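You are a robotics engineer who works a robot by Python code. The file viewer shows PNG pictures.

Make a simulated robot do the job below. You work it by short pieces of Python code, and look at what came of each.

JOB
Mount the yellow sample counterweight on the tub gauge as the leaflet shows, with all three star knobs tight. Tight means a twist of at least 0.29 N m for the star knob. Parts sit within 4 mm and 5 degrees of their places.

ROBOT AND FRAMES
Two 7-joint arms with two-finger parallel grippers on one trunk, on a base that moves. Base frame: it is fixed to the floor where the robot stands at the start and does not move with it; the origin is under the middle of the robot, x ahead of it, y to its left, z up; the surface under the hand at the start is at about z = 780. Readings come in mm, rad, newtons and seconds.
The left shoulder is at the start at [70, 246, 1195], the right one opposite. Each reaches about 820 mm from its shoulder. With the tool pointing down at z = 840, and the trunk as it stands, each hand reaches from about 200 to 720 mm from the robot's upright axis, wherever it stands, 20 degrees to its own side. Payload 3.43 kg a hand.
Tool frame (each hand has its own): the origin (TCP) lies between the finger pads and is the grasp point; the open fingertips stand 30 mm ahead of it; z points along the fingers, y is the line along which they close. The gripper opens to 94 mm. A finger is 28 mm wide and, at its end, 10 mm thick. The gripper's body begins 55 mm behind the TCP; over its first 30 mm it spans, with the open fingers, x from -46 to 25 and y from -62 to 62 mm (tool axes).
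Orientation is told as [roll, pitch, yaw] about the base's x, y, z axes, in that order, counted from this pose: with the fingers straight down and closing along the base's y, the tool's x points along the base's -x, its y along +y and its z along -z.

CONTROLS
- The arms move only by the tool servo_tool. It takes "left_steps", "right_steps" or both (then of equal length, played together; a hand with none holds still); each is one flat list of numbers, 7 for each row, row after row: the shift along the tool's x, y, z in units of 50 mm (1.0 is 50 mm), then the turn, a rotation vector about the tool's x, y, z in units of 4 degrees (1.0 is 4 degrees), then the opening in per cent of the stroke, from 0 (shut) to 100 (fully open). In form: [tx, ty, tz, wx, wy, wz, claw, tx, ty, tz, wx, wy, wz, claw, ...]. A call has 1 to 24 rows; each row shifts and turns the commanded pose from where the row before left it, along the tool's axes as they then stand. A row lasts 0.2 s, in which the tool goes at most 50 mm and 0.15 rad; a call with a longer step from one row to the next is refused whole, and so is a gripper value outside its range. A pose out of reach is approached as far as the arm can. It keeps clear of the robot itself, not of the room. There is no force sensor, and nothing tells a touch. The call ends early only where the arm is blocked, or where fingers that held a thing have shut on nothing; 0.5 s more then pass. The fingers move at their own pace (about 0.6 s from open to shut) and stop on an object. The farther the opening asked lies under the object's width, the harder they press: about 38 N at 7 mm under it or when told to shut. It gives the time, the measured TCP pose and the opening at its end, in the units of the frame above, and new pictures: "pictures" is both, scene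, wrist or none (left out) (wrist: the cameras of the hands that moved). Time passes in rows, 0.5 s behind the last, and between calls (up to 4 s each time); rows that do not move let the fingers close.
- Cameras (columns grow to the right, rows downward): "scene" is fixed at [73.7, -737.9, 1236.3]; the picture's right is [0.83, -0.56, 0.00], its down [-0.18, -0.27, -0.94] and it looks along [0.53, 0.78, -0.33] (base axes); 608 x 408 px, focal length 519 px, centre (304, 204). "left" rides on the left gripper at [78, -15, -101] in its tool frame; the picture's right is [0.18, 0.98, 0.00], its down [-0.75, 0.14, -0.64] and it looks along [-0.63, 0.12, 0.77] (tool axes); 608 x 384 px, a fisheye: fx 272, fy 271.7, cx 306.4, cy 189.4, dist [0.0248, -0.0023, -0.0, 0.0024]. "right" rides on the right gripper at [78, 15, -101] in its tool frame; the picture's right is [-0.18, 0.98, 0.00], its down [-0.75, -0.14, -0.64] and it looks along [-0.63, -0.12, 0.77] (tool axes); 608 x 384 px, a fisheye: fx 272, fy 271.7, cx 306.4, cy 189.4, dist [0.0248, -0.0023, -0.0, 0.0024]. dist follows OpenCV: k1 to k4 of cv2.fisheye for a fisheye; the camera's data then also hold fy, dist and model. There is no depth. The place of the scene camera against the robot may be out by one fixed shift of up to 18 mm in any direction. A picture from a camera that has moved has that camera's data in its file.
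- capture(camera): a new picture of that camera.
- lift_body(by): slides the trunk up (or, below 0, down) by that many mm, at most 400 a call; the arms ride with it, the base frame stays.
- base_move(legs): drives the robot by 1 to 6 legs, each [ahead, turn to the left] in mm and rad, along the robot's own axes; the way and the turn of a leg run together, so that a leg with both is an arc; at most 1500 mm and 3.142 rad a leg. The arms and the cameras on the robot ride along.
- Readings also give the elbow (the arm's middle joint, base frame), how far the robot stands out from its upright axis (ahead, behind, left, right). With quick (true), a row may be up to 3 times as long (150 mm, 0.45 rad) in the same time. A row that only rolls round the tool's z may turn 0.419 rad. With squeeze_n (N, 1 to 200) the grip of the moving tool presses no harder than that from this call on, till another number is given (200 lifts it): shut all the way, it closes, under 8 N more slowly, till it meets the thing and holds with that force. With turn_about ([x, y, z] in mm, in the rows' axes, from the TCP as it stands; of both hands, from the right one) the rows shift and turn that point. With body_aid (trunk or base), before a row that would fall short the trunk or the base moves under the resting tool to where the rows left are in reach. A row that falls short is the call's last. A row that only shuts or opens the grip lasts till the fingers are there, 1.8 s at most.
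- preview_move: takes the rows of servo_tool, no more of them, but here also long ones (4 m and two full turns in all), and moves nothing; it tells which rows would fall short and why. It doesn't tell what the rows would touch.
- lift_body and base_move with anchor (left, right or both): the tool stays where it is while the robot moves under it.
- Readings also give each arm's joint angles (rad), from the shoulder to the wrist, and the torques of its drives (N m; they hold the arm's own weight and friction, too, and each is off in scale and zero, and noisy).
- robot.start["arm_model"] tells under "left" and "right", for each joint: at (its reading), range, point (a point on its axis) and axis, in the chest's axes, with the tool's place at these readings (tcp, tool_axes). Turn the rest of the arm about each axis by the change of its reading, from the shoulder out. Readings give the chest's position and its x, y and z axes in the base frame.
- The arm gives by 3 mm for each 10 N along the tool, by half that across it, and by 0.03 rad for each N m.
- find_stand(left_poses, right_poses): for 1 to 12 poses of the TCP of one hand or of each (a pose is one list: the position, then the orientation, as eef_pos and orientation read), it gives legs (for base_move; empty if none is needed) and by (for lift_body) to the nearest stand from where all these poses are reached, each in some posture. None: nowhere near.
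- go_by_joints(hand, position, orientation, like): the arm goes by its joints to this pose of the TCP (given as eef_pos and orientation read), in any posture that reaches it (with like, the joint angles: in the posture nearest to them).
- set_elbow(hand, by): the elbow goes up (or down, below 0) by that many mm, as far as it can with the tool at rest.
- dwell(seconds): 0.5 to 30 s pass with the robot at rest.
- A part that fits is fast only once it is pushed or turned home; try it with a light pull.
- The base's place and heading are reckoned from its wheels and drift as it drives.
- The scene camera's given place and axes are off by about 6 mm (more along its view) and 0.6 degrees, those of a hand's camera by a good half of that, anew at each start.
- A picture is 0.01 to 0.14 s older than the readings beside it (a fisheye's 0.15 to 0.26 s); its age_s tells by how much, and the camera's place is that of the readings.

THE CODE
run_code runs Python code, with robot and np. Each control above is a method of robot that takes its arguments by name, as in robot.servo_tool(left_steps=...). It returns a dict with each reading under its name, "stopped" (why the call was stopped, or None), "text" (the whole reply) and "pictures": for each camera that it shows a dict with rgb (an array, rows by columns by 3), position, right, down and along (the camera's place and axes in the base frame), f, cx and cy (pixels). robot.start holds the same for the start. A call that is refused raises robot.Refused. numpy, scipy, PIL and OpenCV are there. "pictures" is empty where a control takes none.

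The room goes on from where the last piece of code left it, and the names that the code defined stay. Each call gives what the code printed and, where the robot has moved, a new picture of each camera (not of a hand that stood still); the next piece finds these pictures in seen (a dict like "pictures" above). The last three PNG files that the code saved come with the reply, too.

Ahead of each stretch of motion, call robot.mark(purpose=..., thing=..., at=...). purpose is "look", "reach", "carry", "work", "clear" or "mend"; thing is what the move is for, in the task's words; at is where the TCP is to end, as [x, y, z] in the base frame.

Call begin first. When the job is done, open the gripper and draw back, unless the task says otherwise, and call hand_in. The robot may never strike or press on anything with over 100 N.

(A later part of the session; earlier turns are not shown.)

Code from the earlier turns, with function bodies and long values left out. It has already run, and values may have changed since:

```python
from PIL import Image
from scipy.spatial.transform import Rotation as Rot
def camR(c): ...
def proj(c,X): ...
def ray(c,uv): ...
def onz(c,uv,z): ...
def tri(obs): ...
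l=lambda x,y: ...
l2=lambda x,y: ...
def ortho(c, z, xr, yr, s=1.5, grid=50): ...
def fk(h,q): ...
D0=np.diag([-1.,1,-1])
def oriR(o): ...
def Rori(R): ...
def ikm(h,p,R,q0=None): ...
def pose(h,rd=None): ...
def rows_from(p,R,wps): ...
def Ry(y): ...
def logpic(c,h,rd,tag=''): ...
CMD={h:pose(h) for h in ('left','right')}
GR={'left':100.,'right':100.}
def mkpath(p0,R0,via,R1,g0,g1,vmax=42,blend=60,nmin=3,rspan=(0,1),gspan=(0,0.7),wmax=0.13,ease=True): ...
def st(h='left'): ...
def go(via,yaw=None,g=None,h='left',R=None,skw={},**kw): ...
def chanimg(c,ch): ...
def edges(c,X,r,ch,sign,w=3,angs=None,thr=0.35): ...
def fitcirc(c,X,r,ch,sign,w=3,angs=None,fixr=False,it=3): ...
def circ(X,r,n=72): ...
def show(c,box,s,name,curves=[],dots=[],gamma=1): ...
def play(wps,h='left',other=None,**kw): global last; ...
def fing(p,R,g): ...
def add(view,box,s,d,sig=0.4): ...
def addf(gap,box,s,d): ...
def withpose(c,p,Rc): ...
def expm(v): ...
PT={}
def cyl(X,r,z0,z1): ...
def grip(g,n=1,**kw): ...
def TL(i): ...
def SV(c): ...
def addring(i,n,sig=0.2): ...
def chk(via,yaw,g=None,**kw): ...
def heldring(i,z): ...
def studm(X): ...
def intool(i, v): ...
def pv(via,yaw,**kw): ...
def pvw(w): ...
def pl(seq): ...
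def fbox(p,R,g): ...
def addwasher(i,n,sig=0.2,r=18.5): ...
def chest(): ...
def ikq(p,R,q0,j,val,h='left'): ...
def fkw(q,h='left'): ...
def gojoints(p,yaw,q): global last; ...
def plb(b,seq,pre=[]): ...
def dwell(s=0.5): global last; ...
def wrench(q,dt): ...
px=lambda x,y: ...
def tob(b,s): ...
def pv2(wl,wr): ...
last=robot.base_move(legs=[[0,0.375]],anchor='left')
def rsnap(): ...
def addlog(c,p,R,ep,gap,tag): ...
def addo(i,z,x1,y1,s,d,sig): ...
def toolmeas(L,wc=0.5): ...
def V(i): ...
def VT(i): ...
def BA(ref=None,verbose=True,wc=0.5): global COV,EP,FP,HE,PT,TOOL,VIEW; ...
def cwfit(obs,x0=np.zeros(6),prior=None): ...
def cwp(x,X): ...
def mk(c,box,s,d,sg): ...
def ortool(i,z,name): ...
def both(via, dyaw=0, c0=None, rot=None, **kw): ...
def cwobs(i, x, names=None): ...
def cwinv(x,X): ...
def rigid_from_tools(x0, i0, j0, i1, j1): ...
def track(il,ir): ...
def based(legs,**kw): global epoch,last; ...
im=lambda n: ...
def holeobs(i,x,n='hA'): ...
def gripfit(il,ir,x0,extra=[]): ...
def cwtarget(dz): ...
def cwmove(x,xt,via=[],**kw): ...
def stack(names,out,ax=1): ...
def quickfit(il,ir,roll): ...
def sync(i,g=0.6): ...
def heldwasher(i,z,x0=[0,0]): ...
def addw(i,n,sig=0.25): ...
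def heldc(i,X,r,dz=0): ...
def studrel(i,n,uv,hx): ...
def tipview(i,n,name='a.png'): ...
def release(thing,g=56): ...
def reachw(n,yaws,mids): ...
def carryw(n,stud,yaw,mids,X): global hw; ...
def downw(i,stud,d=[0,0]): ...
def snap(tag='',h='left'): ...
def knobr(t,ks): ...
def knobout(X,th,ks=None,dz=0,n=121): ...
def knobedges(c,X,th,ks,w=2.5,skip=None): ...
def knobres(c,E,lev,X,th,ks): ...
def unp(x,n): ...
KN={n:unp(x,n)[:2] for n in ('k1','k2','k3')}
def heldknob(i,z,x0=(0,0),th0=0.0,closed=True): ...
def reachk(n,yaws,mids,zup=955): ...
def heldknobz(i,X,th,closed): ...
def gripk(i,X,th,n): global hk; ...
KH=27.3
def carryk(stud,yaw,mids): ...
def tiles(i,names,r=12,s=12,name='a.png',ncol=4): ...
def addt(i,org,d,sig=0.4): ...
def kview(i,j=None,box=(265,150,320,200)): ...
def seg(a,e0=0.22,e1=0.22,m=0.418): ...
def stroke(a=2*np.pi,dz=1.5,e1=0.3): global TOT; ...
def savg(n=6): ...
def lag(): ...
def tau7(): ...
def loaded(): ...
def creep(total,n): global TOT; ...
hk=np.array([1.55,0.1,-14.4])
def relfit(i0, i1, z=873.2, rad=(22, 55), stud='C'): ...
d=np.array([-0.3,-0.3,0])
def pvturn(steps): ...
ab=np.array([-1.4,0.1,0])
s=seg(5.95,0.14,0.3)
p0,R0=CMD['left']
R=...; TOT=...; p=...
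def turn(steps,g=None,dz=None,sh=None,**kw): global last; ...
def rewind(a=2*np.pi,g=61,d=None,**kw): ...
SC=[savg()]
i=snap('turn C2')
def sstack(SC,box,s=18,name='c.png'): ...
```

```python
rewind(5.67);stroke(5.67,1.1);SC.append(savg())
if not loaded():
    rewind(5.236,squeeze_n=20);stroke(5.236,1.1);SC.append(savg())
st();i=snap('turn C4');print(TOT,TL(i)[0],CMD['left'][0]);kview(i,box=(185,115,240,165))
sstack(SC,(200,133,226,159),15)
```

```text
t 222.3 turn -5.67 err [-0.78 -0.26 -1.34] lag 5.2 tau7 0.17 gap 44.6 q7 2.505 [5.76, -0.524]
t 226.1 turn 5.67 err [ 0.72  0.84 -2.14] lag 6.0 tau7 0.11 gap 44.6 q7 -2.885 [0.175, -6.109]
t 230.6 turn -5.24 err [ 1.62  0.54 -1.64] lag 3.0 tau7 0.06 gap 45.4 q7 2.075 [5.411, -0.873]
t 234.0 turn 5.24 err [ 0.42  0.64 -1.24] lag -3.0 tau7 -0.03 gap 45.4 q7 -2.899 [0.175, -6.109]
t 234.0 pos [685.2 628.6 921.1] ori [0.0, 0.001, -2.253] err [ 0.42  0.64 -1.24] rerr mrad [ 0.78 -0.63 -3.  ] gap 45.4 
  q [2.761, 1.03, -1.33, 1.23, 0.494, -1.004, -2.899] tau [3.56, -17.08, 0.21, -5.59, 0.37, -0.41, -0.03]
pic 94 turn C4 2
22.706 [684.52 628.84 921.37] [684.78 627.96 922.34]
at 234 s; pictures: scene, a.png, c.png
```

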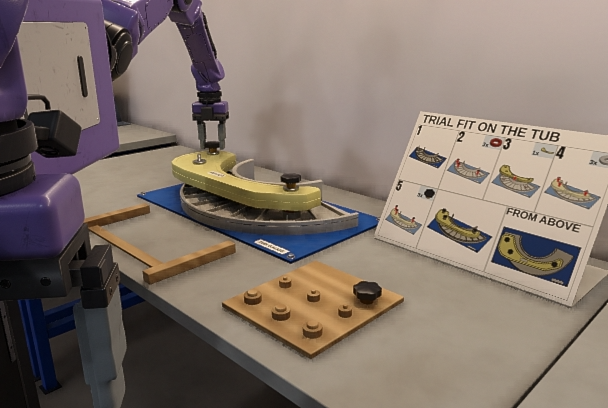

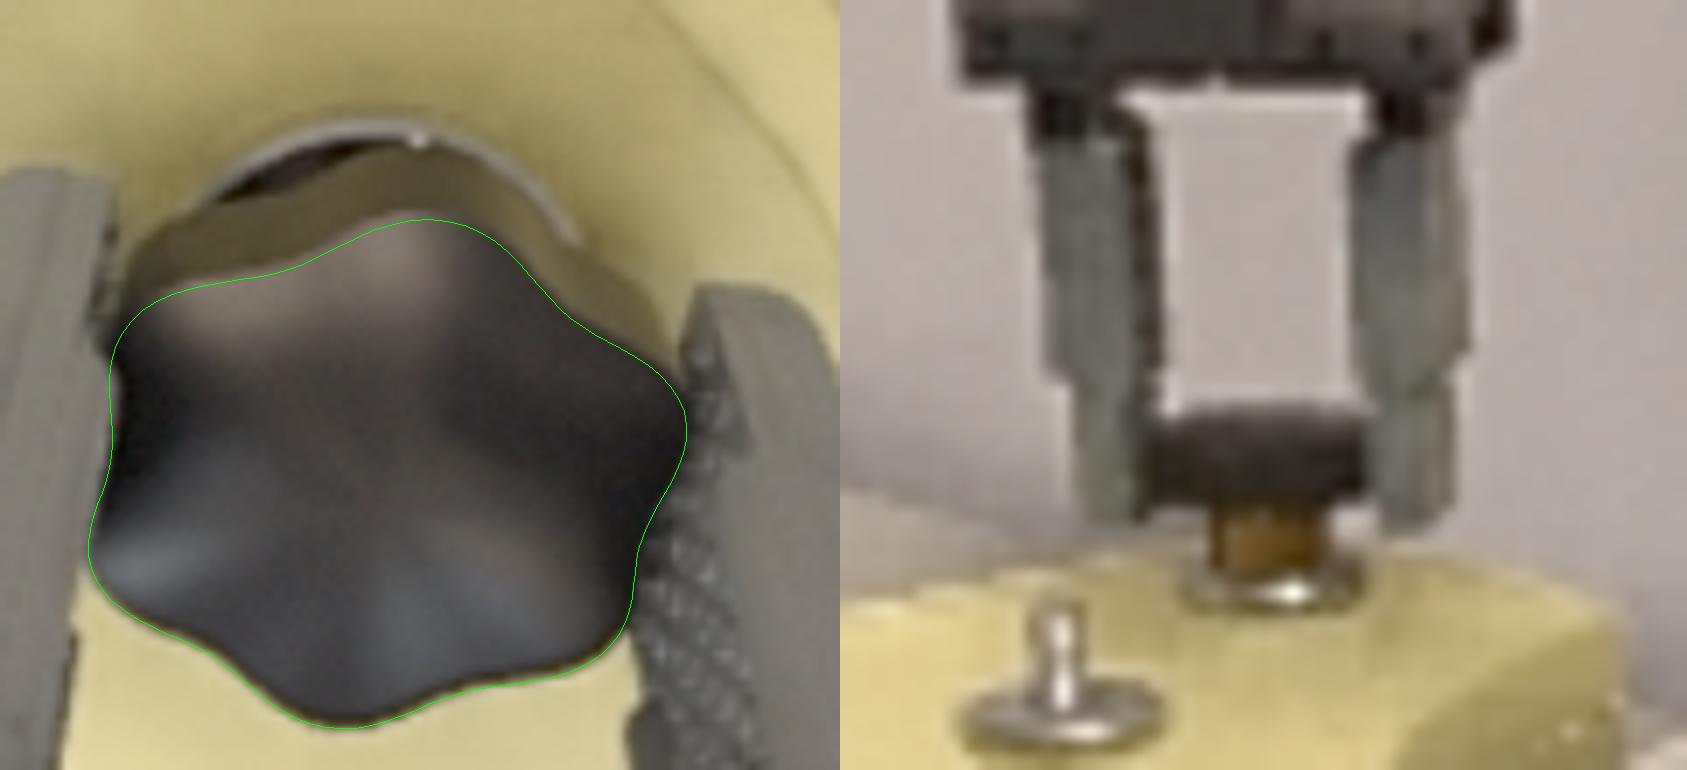

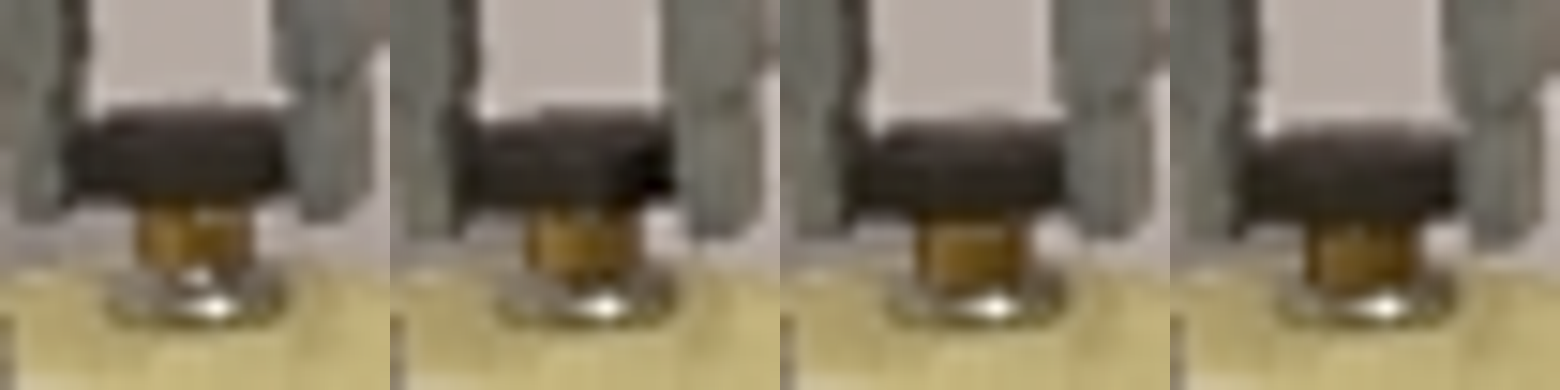

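```python
def finish(pieces,dz=0.6):
    global TOT,i
    for k,a in enumerate(pieces):
        if k==0 and dz: stroke(a,dz)
        else:
            m=int(np.ceil(a/0.418));turn([a/m]*m);TOT+=a
        i=snap('fin');X,th,E=heldknob(i,-14,(0.5,0),0);print('TOT',round(TOT,2))
        if loaded() or abs(th)>0.08: return True
    return False
rewind(5.236)
print(finish([2.3,0.73,0.73,0.73,0.74]));kview(i,box=(185,115,240,165))
```

```text
t 239.3 turn -5.24 err [ 0.02  0.34 -0.94] lag 4.0 tau7 0.02 gap 45.4 q7 2.075 [5.411, -0.873]
t 241.3 turn 2.30 err [ 0.32  0.34 -0.84] lag 6.0 tau7 -0.04 gap 45.4 q7 -0.175 [3.142, -3.142]
pic 95 fin 2
knob 95 [0.29 0.13] z -14 th -0.004 n 47 res 0.19
TOT 25.01
t 242.3 turn 0.73 err [ 0.22  0.14 -1.04] lag 7.0 tau7 -0.18 gap 45.4 q7 -0.883 [2.443, -3.84]
pic 96 fin 2
knob 96 [0.3  0.12] z -14 th 0.002 n 46 res 0.18
TOT 25.74
True
at 242 s; pictures: scene, left, a.png
```

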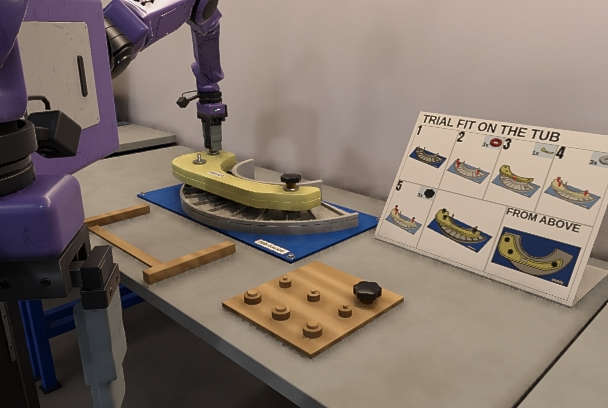

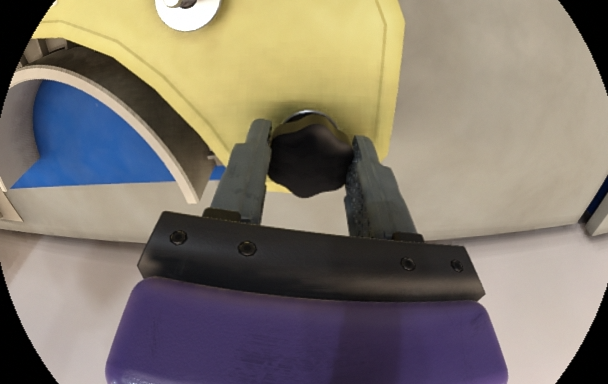

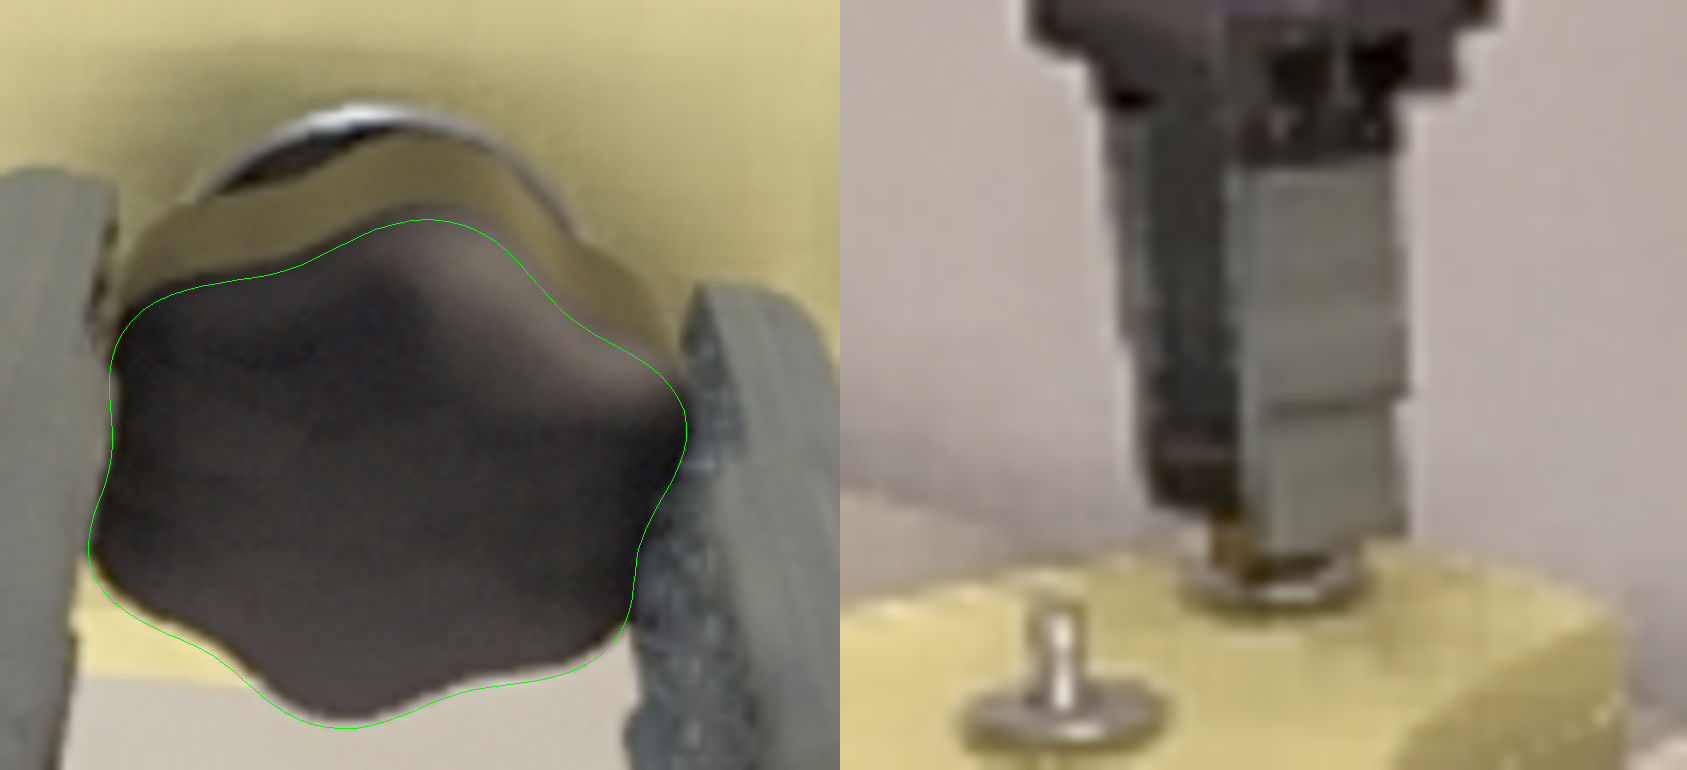

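```python
def nip(a=0.25,n=4):
    global TOT,i
    for k in range(n):
        turn([a]);TOT+=a
        i=snap('nip');X,th,E=heldknob(i,-14,(0.5,0),0.1);print('TOT',round(TOT,2))
        if tau7()<-0.42 or abs(th)>0.1: break
nip();kview(i,box=(185,115,240,165))
```

```text
t 243.1 turn 0.25 err [-0.08  0.14 -1.14] lag 14.0 tau7 -0.35 gap 45.3 q7 -1.115 [2.094, -4.189]
pic 97 nip 2
knob 97 [0.37 0.1 ] z -14 th 0.01 n 43 res 0.14
TOT 25.99
t 243.8 turn 0.25 err [ 0.72 -0.06 -0.14] lag 9.0 tau7 -0.24 gap 45.0 q7 -1.353 [1.92, -4.363]
pic 98 nip 2
knob 98 [ 0.56 -0.04] z -14 th 0.14 n 43 res 0.12
TOT 26.24
at 244 s; pictures: scene, left, a.png
```

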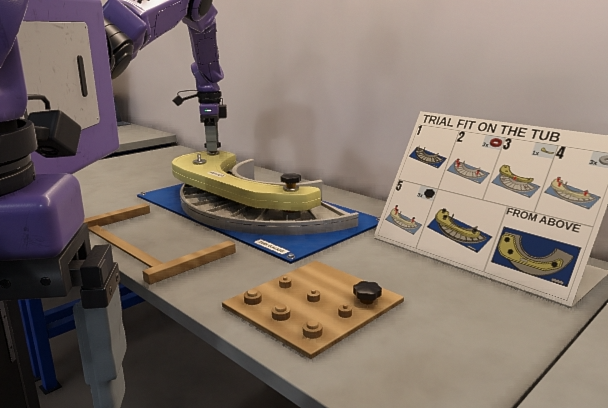

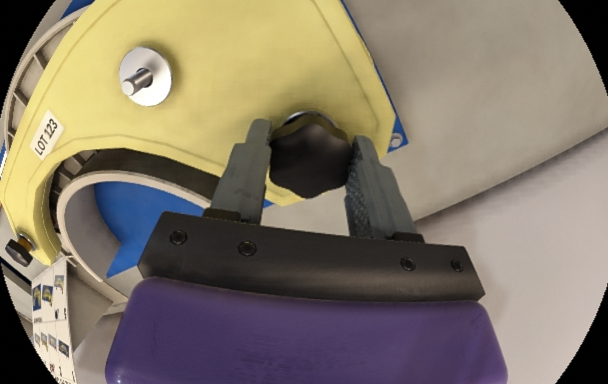

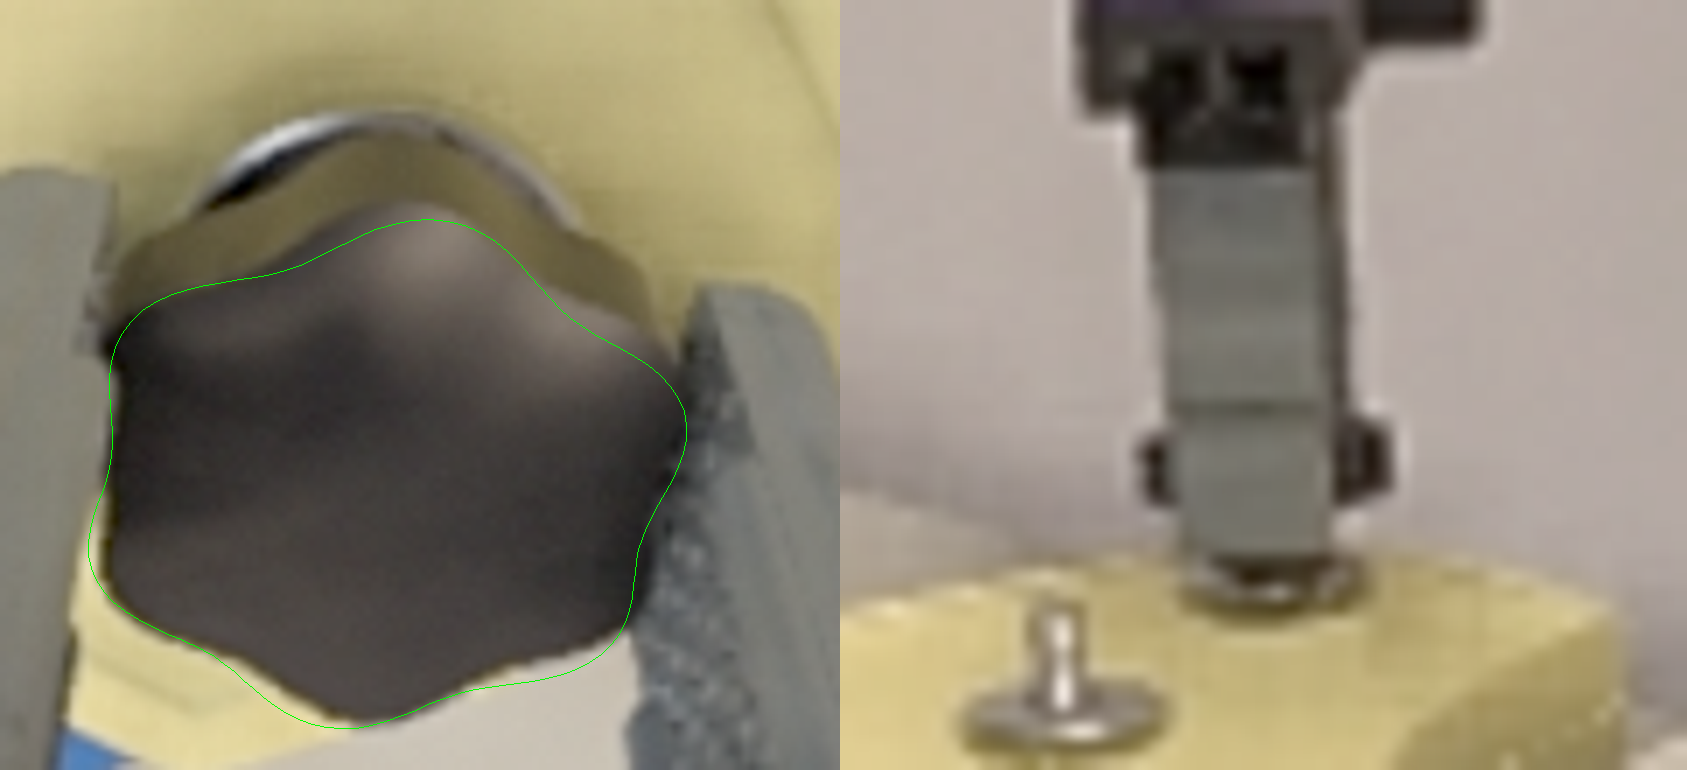

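```python
turn([0,0.1,0.1],squeeze_n=30);TOT+=0.2
i=snap('nip');X,th,E=heldknob(i,-14,(0.5,0),0.15);kview(i,box=(185,115,240,165))
```

```text
t 245.0 turn 0.20 err [ 0.52  0.04 -0.24] lag 20.0 tau7 -0.12 gap 44.1 q7 -1.527 [1.745, -4.538]
pic 99 nip 2
knob 99 [ 0.7  -0.21] z -14 th 0.273 n 47 res 0.18
at 245 s; pictures: scene, left, a.png
```

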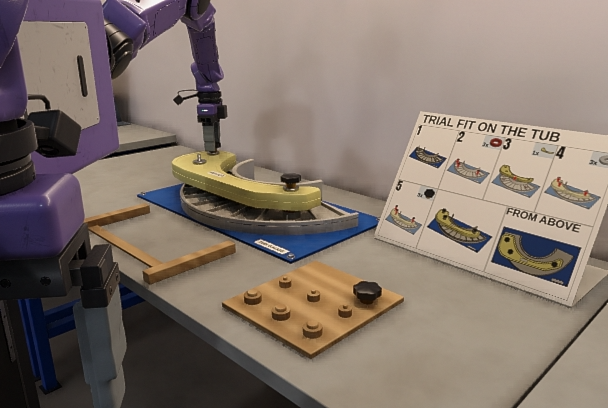

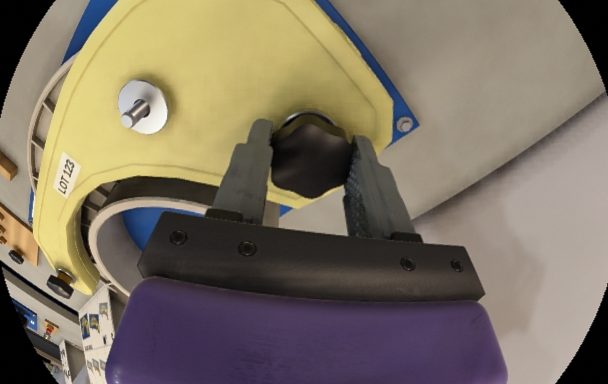

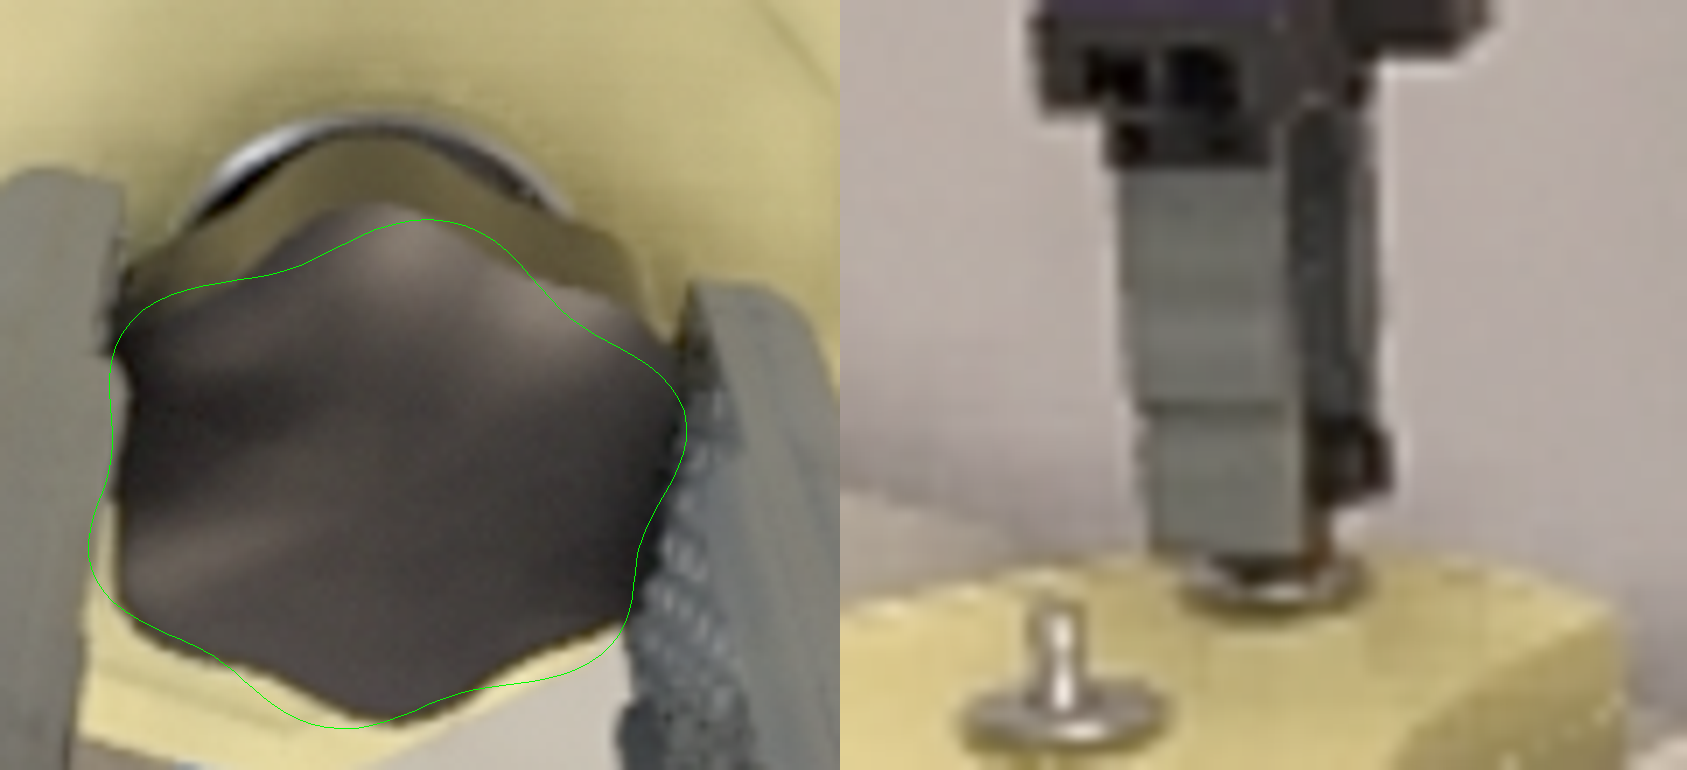

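```python
turn([0.15]);TOT+=0.15
i=snap('nip');X,th,E=heldknob(i,-14,(0.5,0),0.28);kview(i,box=(185,115,240,165))
```

```text
t 245.7 turn 0.15 err [ 0.52  0.04 -0.24] lag 23.0 tau7 -0.57 gap 44.1 q7 -1.663 [1.571, -4.712]
pic 100 nip 2
knob 100 [ 0.71 -0.19] z -14 th 0.275 n 47 res 0.19
at 246 s; pictures: scene, left, a.png
```

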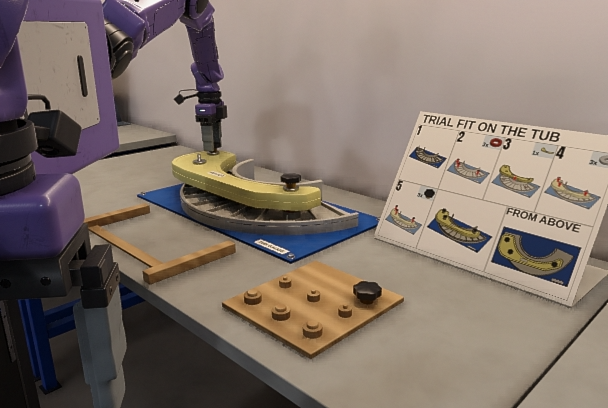

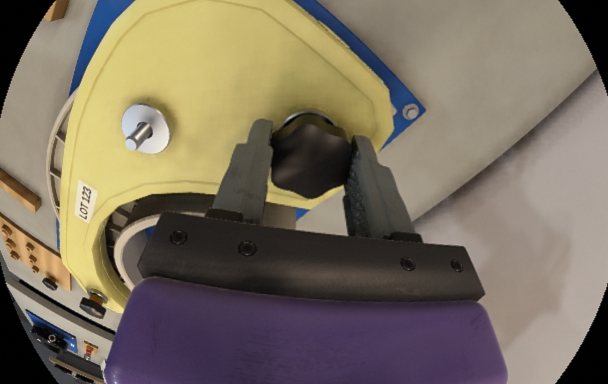

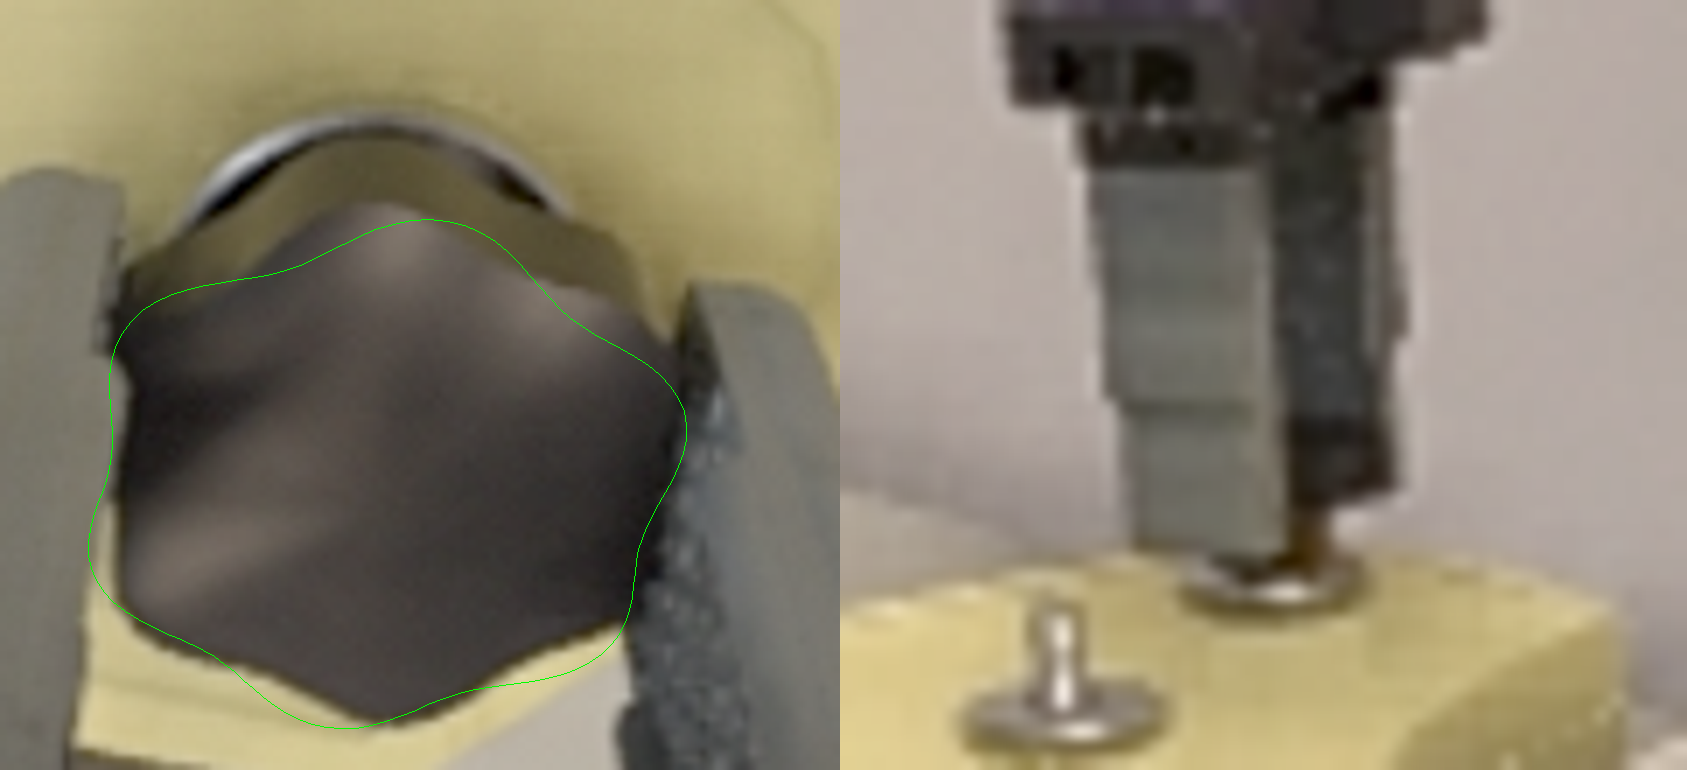

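```python
p=CMD['left'][0];robot.mark(purpose='clear',thing='star knob',at=[p[0],p[1],975]);grip(68,squeeze_n=200);i=snap('released C');sync(i,0.8)
i,X,th=reachk('k3',(1,0),[[655,340,975],[618,50,945]],zup=975)
```

```text
t 246.2 pos [685.4 626.9 920.5] ori [0.001, -0.006, -0.89] err [ 0.62 -1.06 -1.24] rerr mrad [-4.04 -4.55  4.  ] gap 63.9 
  q [2.499, 0.993, -1.29, 1.236, 0.81, -1.054, -1.677] tau [4.01, -15.88, -2.26, -5.76, 0.09, 0.11, 0.12]
pic 101 released C 2
1.2749493699490995 23 every row is in reach
t 252.3 pos [ 590.5 -169.9  831.6] ori [0.001, 0.0, 1.279] err [-0.4  -1.52  1.68] rerr mrad [0.29 0.96 4.05] gap 63.9 
  q [1.962, -0.283, 0.094, 1.309, 0.223, -0.74, 2.421] tau [17.4, 1.34, 0.18, -5.36, 0.2, 0.1, 0.1]
pic 102 k3 down 2
[ 590.54 -169.18  831.94] [ 590.9  -168.38  829.92]
knob 102 [2.14 0.01] z -18.02 th 0.003 n 81 res 0.12
at 252 s; pictures: scene, left, b.png
```

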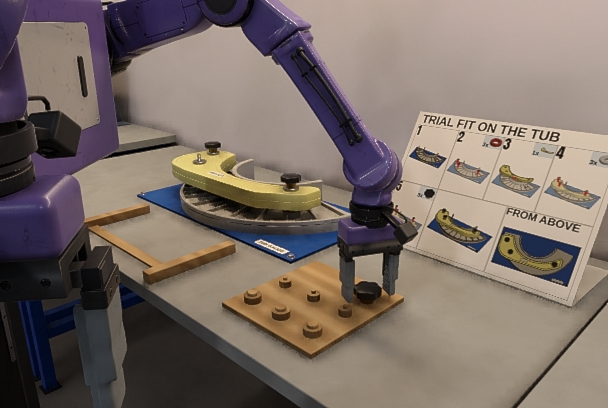

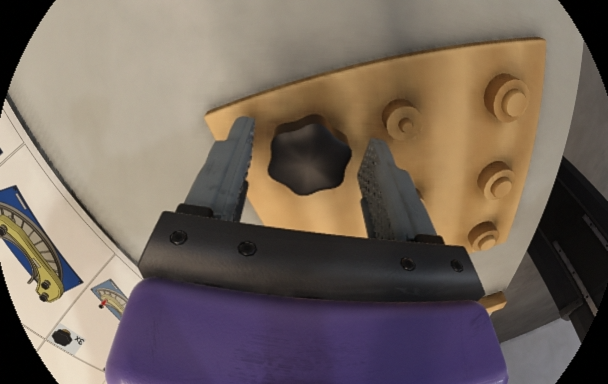

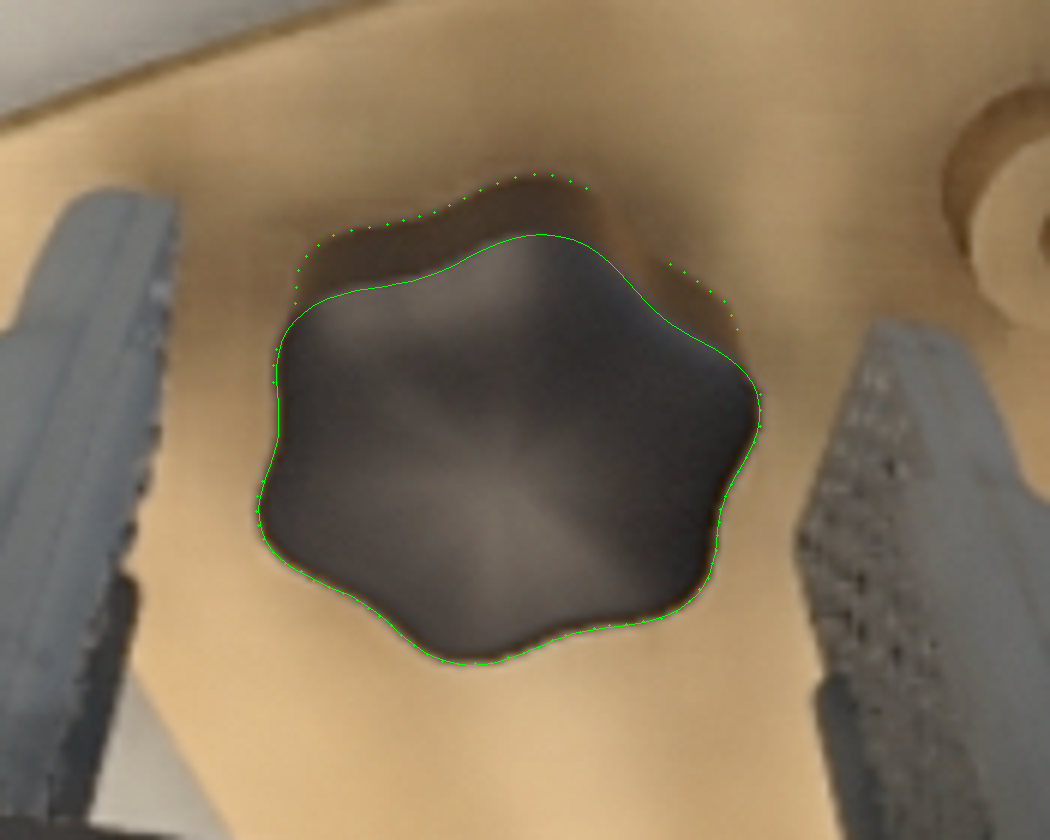

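```python
xf=heldknobz(i,X,th,False);Xm=(X+xf[:3])/2
sync(i,0.6)
p,R=CMD['left'];d=R@D0@[Xm[0]+0.3,Xm[1],Xm[2]+15.3]
play([(p+d,R,56),(p+d,R,0)]);st()
j=snap('k3 gripped');z=KN['k3'][0][2]-TL(j)[0][2]
X,th,E=heldknob(j,z);xf=heldknobz(j,X,th,True);hk=(X+xf[:3])/2;print(hk)
show(VT(j),(225,85,400,225),6,'b.png',dots=[E],curves=[knobout(hk,th)],gamma=.7)
p,R=CMD['left']
for yaw in (4.3,4.15,4.0,3.85,3.7):
    tg=PT['B']-Ry(yaw)@D0@hk+[0,0,KH]
    w=mkpath(p,R,[[p[0],p[1],890]]+[[597,20,960],[604,340,982]]+[tg+[0,0,38]],Ry(yaw),0,0,vmax=49,rspan=(0.03,1),blend=35,wmax=0.149)+[(tg+[0,0,-20],Ry(yaw),0)]
    print(yaw,len(w),pvw(w))
```

```text
free z [  1.86  -0.05 -17.59   0.  ]
t 253.3 pos [ 592.9 -167.   831.1] ori [-0.003, 0.003, 1.276] err [ 1.53 -0.33  2.47] rerr mrad [-3.83 -2.16  0.22] gap 45.1 
  q [1.962, -0.278, 0.093, 1.316, 0.222, -0.73, 2.41] tau [15.77, 2.61, -0.22, -4.57, -0.03, 0.02, 0.08]
pic 103 k3 gripped 2
knob 103 [ 2.36 -0.01] z -16.83 th 0.006 n 49 res 0.25
free z [  1.33  -0.01 -15.42  -0.  ]
[  1.84  -0.01 -16.12]
4.3 25 left hand would fall short: row 22, 23, 24 (row 22: joint 7 at its end (1 is at the shoulder); short by 11.0 mm and 0.07 rad;
4.15 23 every row is in reach
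4.0 22 every row is in reach
3.85 21 every row is in reach
3.7 20 every row is in reach
at 253 s; pictures: scene, left, b.png
```

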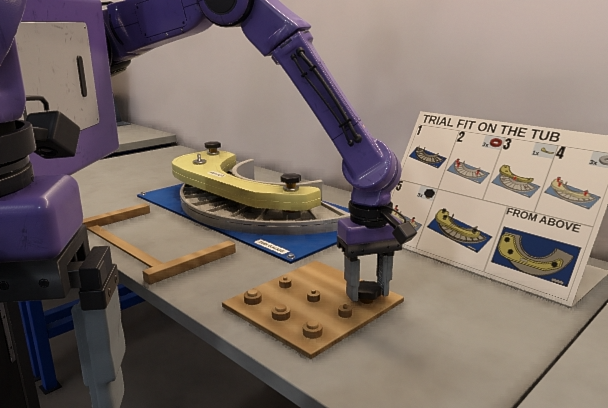

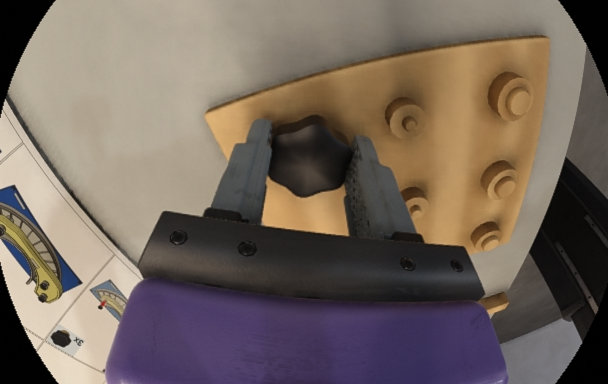

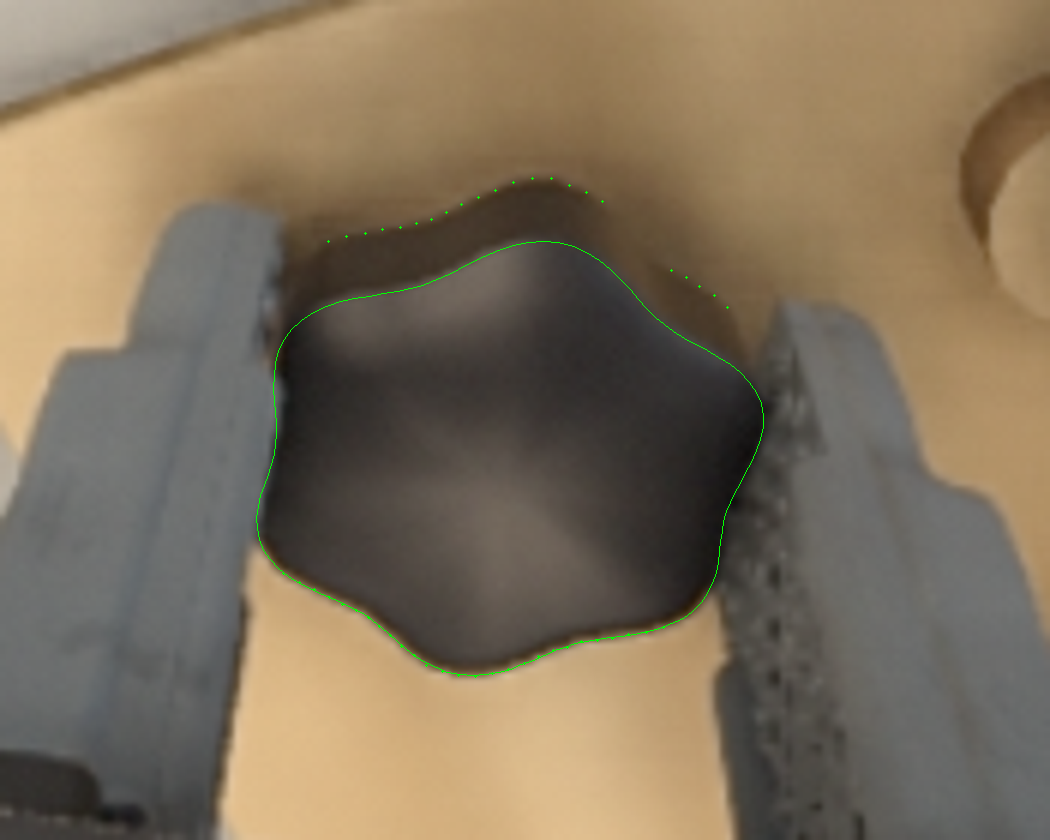

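```python
i=carryk('B',4.05,[[597,20,960],[604,340,982]])
org=tiles(i,['wall2','pl3','gr1','gr2','gr3','rim2','wall','B'],name='b.png')
```

```text
23 every row is in reach
t 258.3 pos [609.5 555.1 976.6] ori [0.003, -0.002, -2.23] err [-0.25  1.03 -0.86] rerr mrad [-3.42 -1.14  3.19] gap 45.1 
  q [2.492, 0.586, -1.436, 1.808, 1.07, -0.998, 2.964] tau [4.16, -11.65, -3.61, -4.56, 0.28, 0.15, 0.16]
[6.283, 0.0]
pic 104 knob above B 2
[609.08 555.45 976.39]
knob 104 [1.82 0.  ] z -16.12 th -0.004 n 54 res 0.07
free z [  1.54  -0.06 -15.66  -0.  ]
pred [653.17 573.5 ]
wall2 [140. 148.]
pl3 [433. 143.]
gr1 [726. 141.]
gr2 [1009.  145.]
gr3 [150. 428.]
rim2 [429. 438.]
wall [714. 430.]
B [1013.  430.]
at 258 s; pictures: scene, left, a.png, b.png
```

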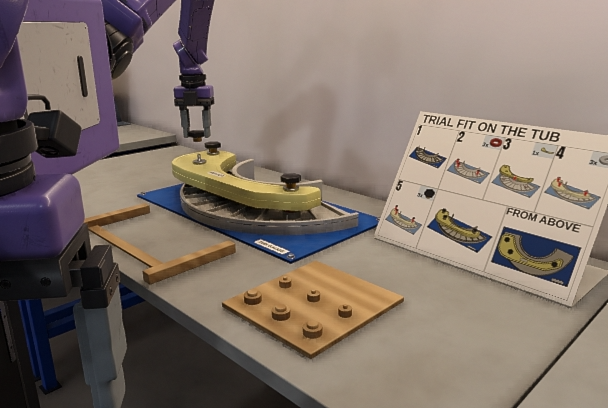

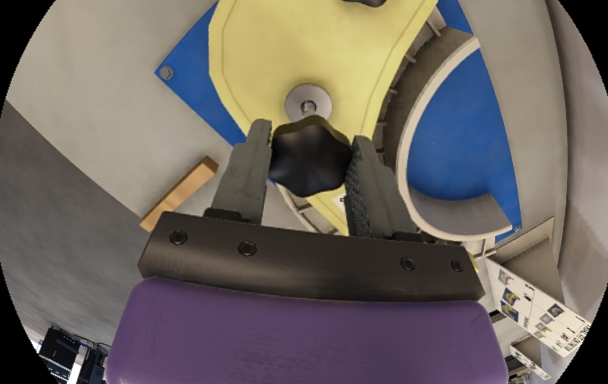

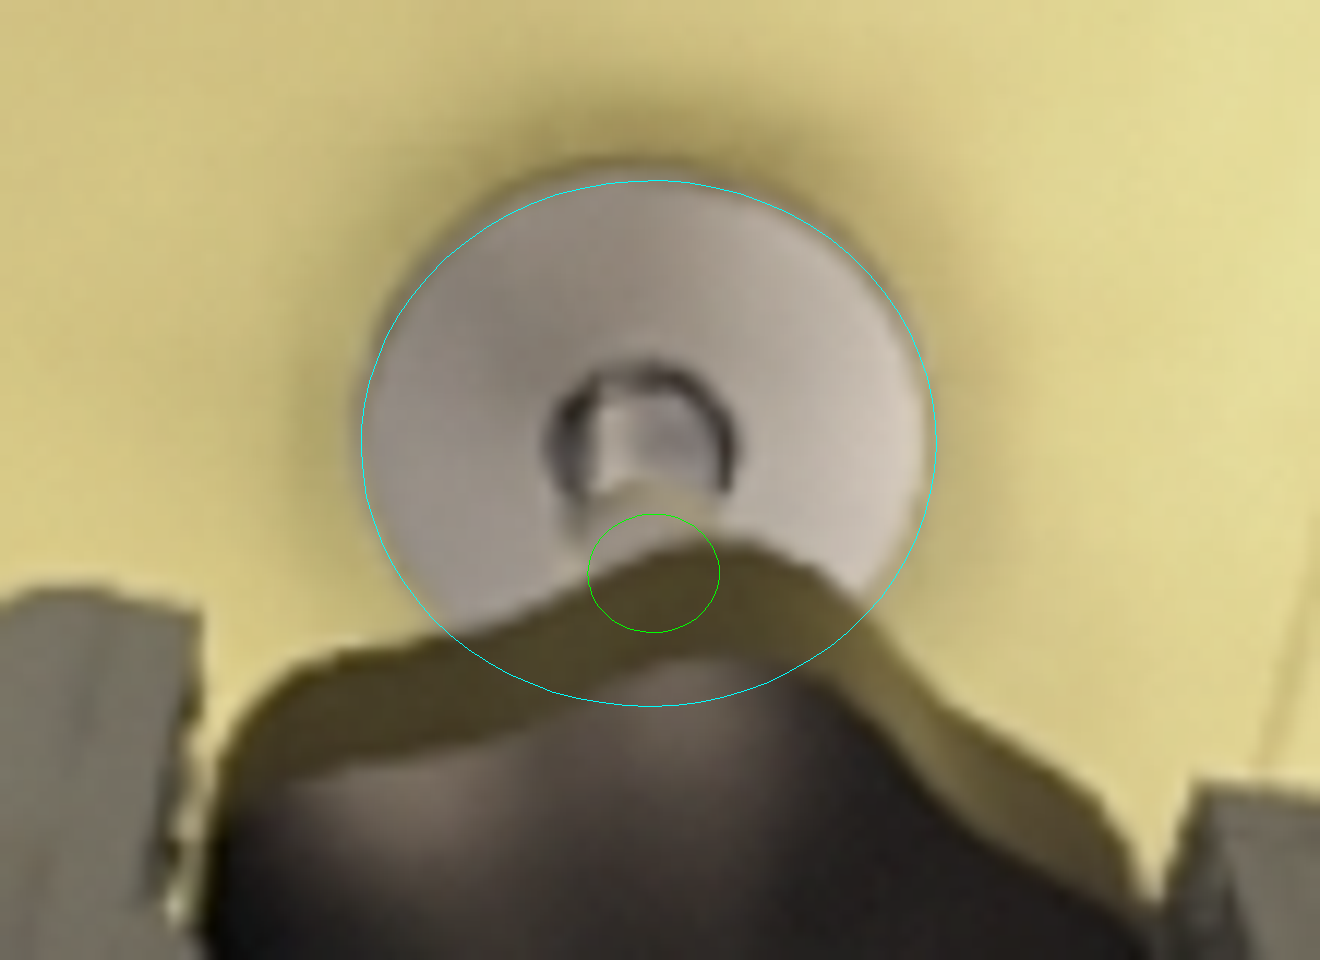

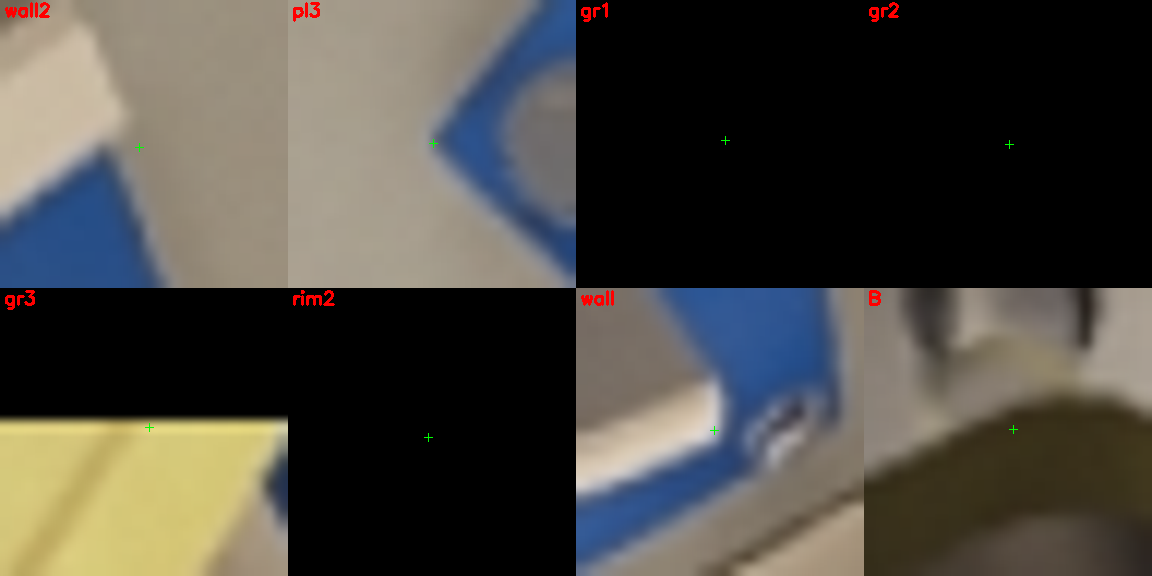

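```python
addt(104,org,dict(wall2=(130,127,.6),pl3=(428,140,.5)))
add(104,(255,70),12,dict(B=(650,563,.4)))
BA(verbose=['B','C'])
hk=np.array([1.7,0.0,-15.9])
p,R=TL(104);print(p,1000*Rot.from_matrix(R@CMD['left'][1].T).as_rotvec(),CMD['left'][0])
d=PT['B']-intool(104,hk-[0,0,KH]);print('stud-hub',d);d2=studrel(104,'B',np.array([255,70])+np.array([650,563])/12,hk-[0,0,KH])
d=(d+d2)/2;assert np.hypot(*d[:2])<4
p,R=CMD['left'];dz0=-d[2]-2;d[2]=0
play([(p+d*f+[0,0,-dz],R,0) for f,dz in ((.5,10),(1,22),(1,dz0-3.5),(1,dz0-.5),(1,dz0))]);st()
i=snap('knob at tip B');print(TL(i)[0],'stud-hub',PT['B']-intool(i,hk-[0,0,KH]))
PT['gr4']=onz(V(104),(222,62),874)[0];PT['bt3']=onz(V(104),(219,166),799)[0]
N=['wall2','pl3','gr4','bt3']
o0=tiles(104,N,name='c.png');o1=tiles(i,N)
show(V(i),(255,60,365,140),12,'b.png',curves=[circ(PT['B'],4),circ(np.r_[PT['B'][:2],878.5],18.5),circ(np.r_[PT['B'][:2],878.5],5)],gamma=.8)
```

```text
chi2 443.9 n 560 HE [  78.8   -17.07 -104.86] [-1.54  8.65 -1.12 -0.26  0.78  0.18] R [ 79.14  15.47 -99.07] [-4.49  2.79  0.37] EP {0: array([-0.08,  0.34, -2.19]), 1: array([-1.01,  1.82, -8.72]), 2: array([1.18, 0.98, 2.36]), 3: array([ 1.42, -0.33, 11.09]), 4: array([-1.15,  0.66,  7.12])}
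0 [ 0.36 -0.16  0.83 -0.08 -1.01 -0.25] rms 0.45 [('i9', [-0.3, 1.9])]
89 [ 0.24 -0.38 -0.42 -0.2  -0.33 -0.2 ] rms 0.15 []
90 [ 0.56  0.73 -1.37  0.42 -0.33  1.04] rms 0.14 []
104 [-0.03 -0.5   0.22 -0.36 -0.37 -0.52] rms 0.36 []
B [608.63 552.7  898.02] [0.24 0.23 0.4 ]
C [685.08 628.55 897.84] [0.28 0.24 0.41]
[609.06 554.92 976.64] [-3.54 -2.17  3.32] [609.75 554.07 977.46]
stud-hub [  0.52  -0.72 -35.42]
stud - part [  0.59  -0.75 -35.42] in tool [  0.17   0.79 -35.43]
t 259.6 pos [610.3 553.7 943.5] ori [0.003, -0.002, -2.23] err [-0.    0.36 -0.54] rerr mrad [-3.42 -1.14  3.19] gap 45.1 
  q [2.466, 0.654, -1.375, 1.794, 1.077, -0.915, 2.922] tau [4.2, -12.0, -3.42, -4.22, 0.15, 0.15, 0.16]
pic 105 knob at tip B 2
[609.94 554.26 943.73] stud-hub [-0.31 -0.03 -2.52]
wall2 [147. 148.]
pl3 [429. 139.]
gr4 [720. 144.]
bt3 [1008.  144.]
wall2 [150. 139.]
pl3 [437. 146.]
gr4 [726. 146.]
bt3 [1004.  147.]
at 260 s; pictures: scene, left, c.png, a.png, b.png
```

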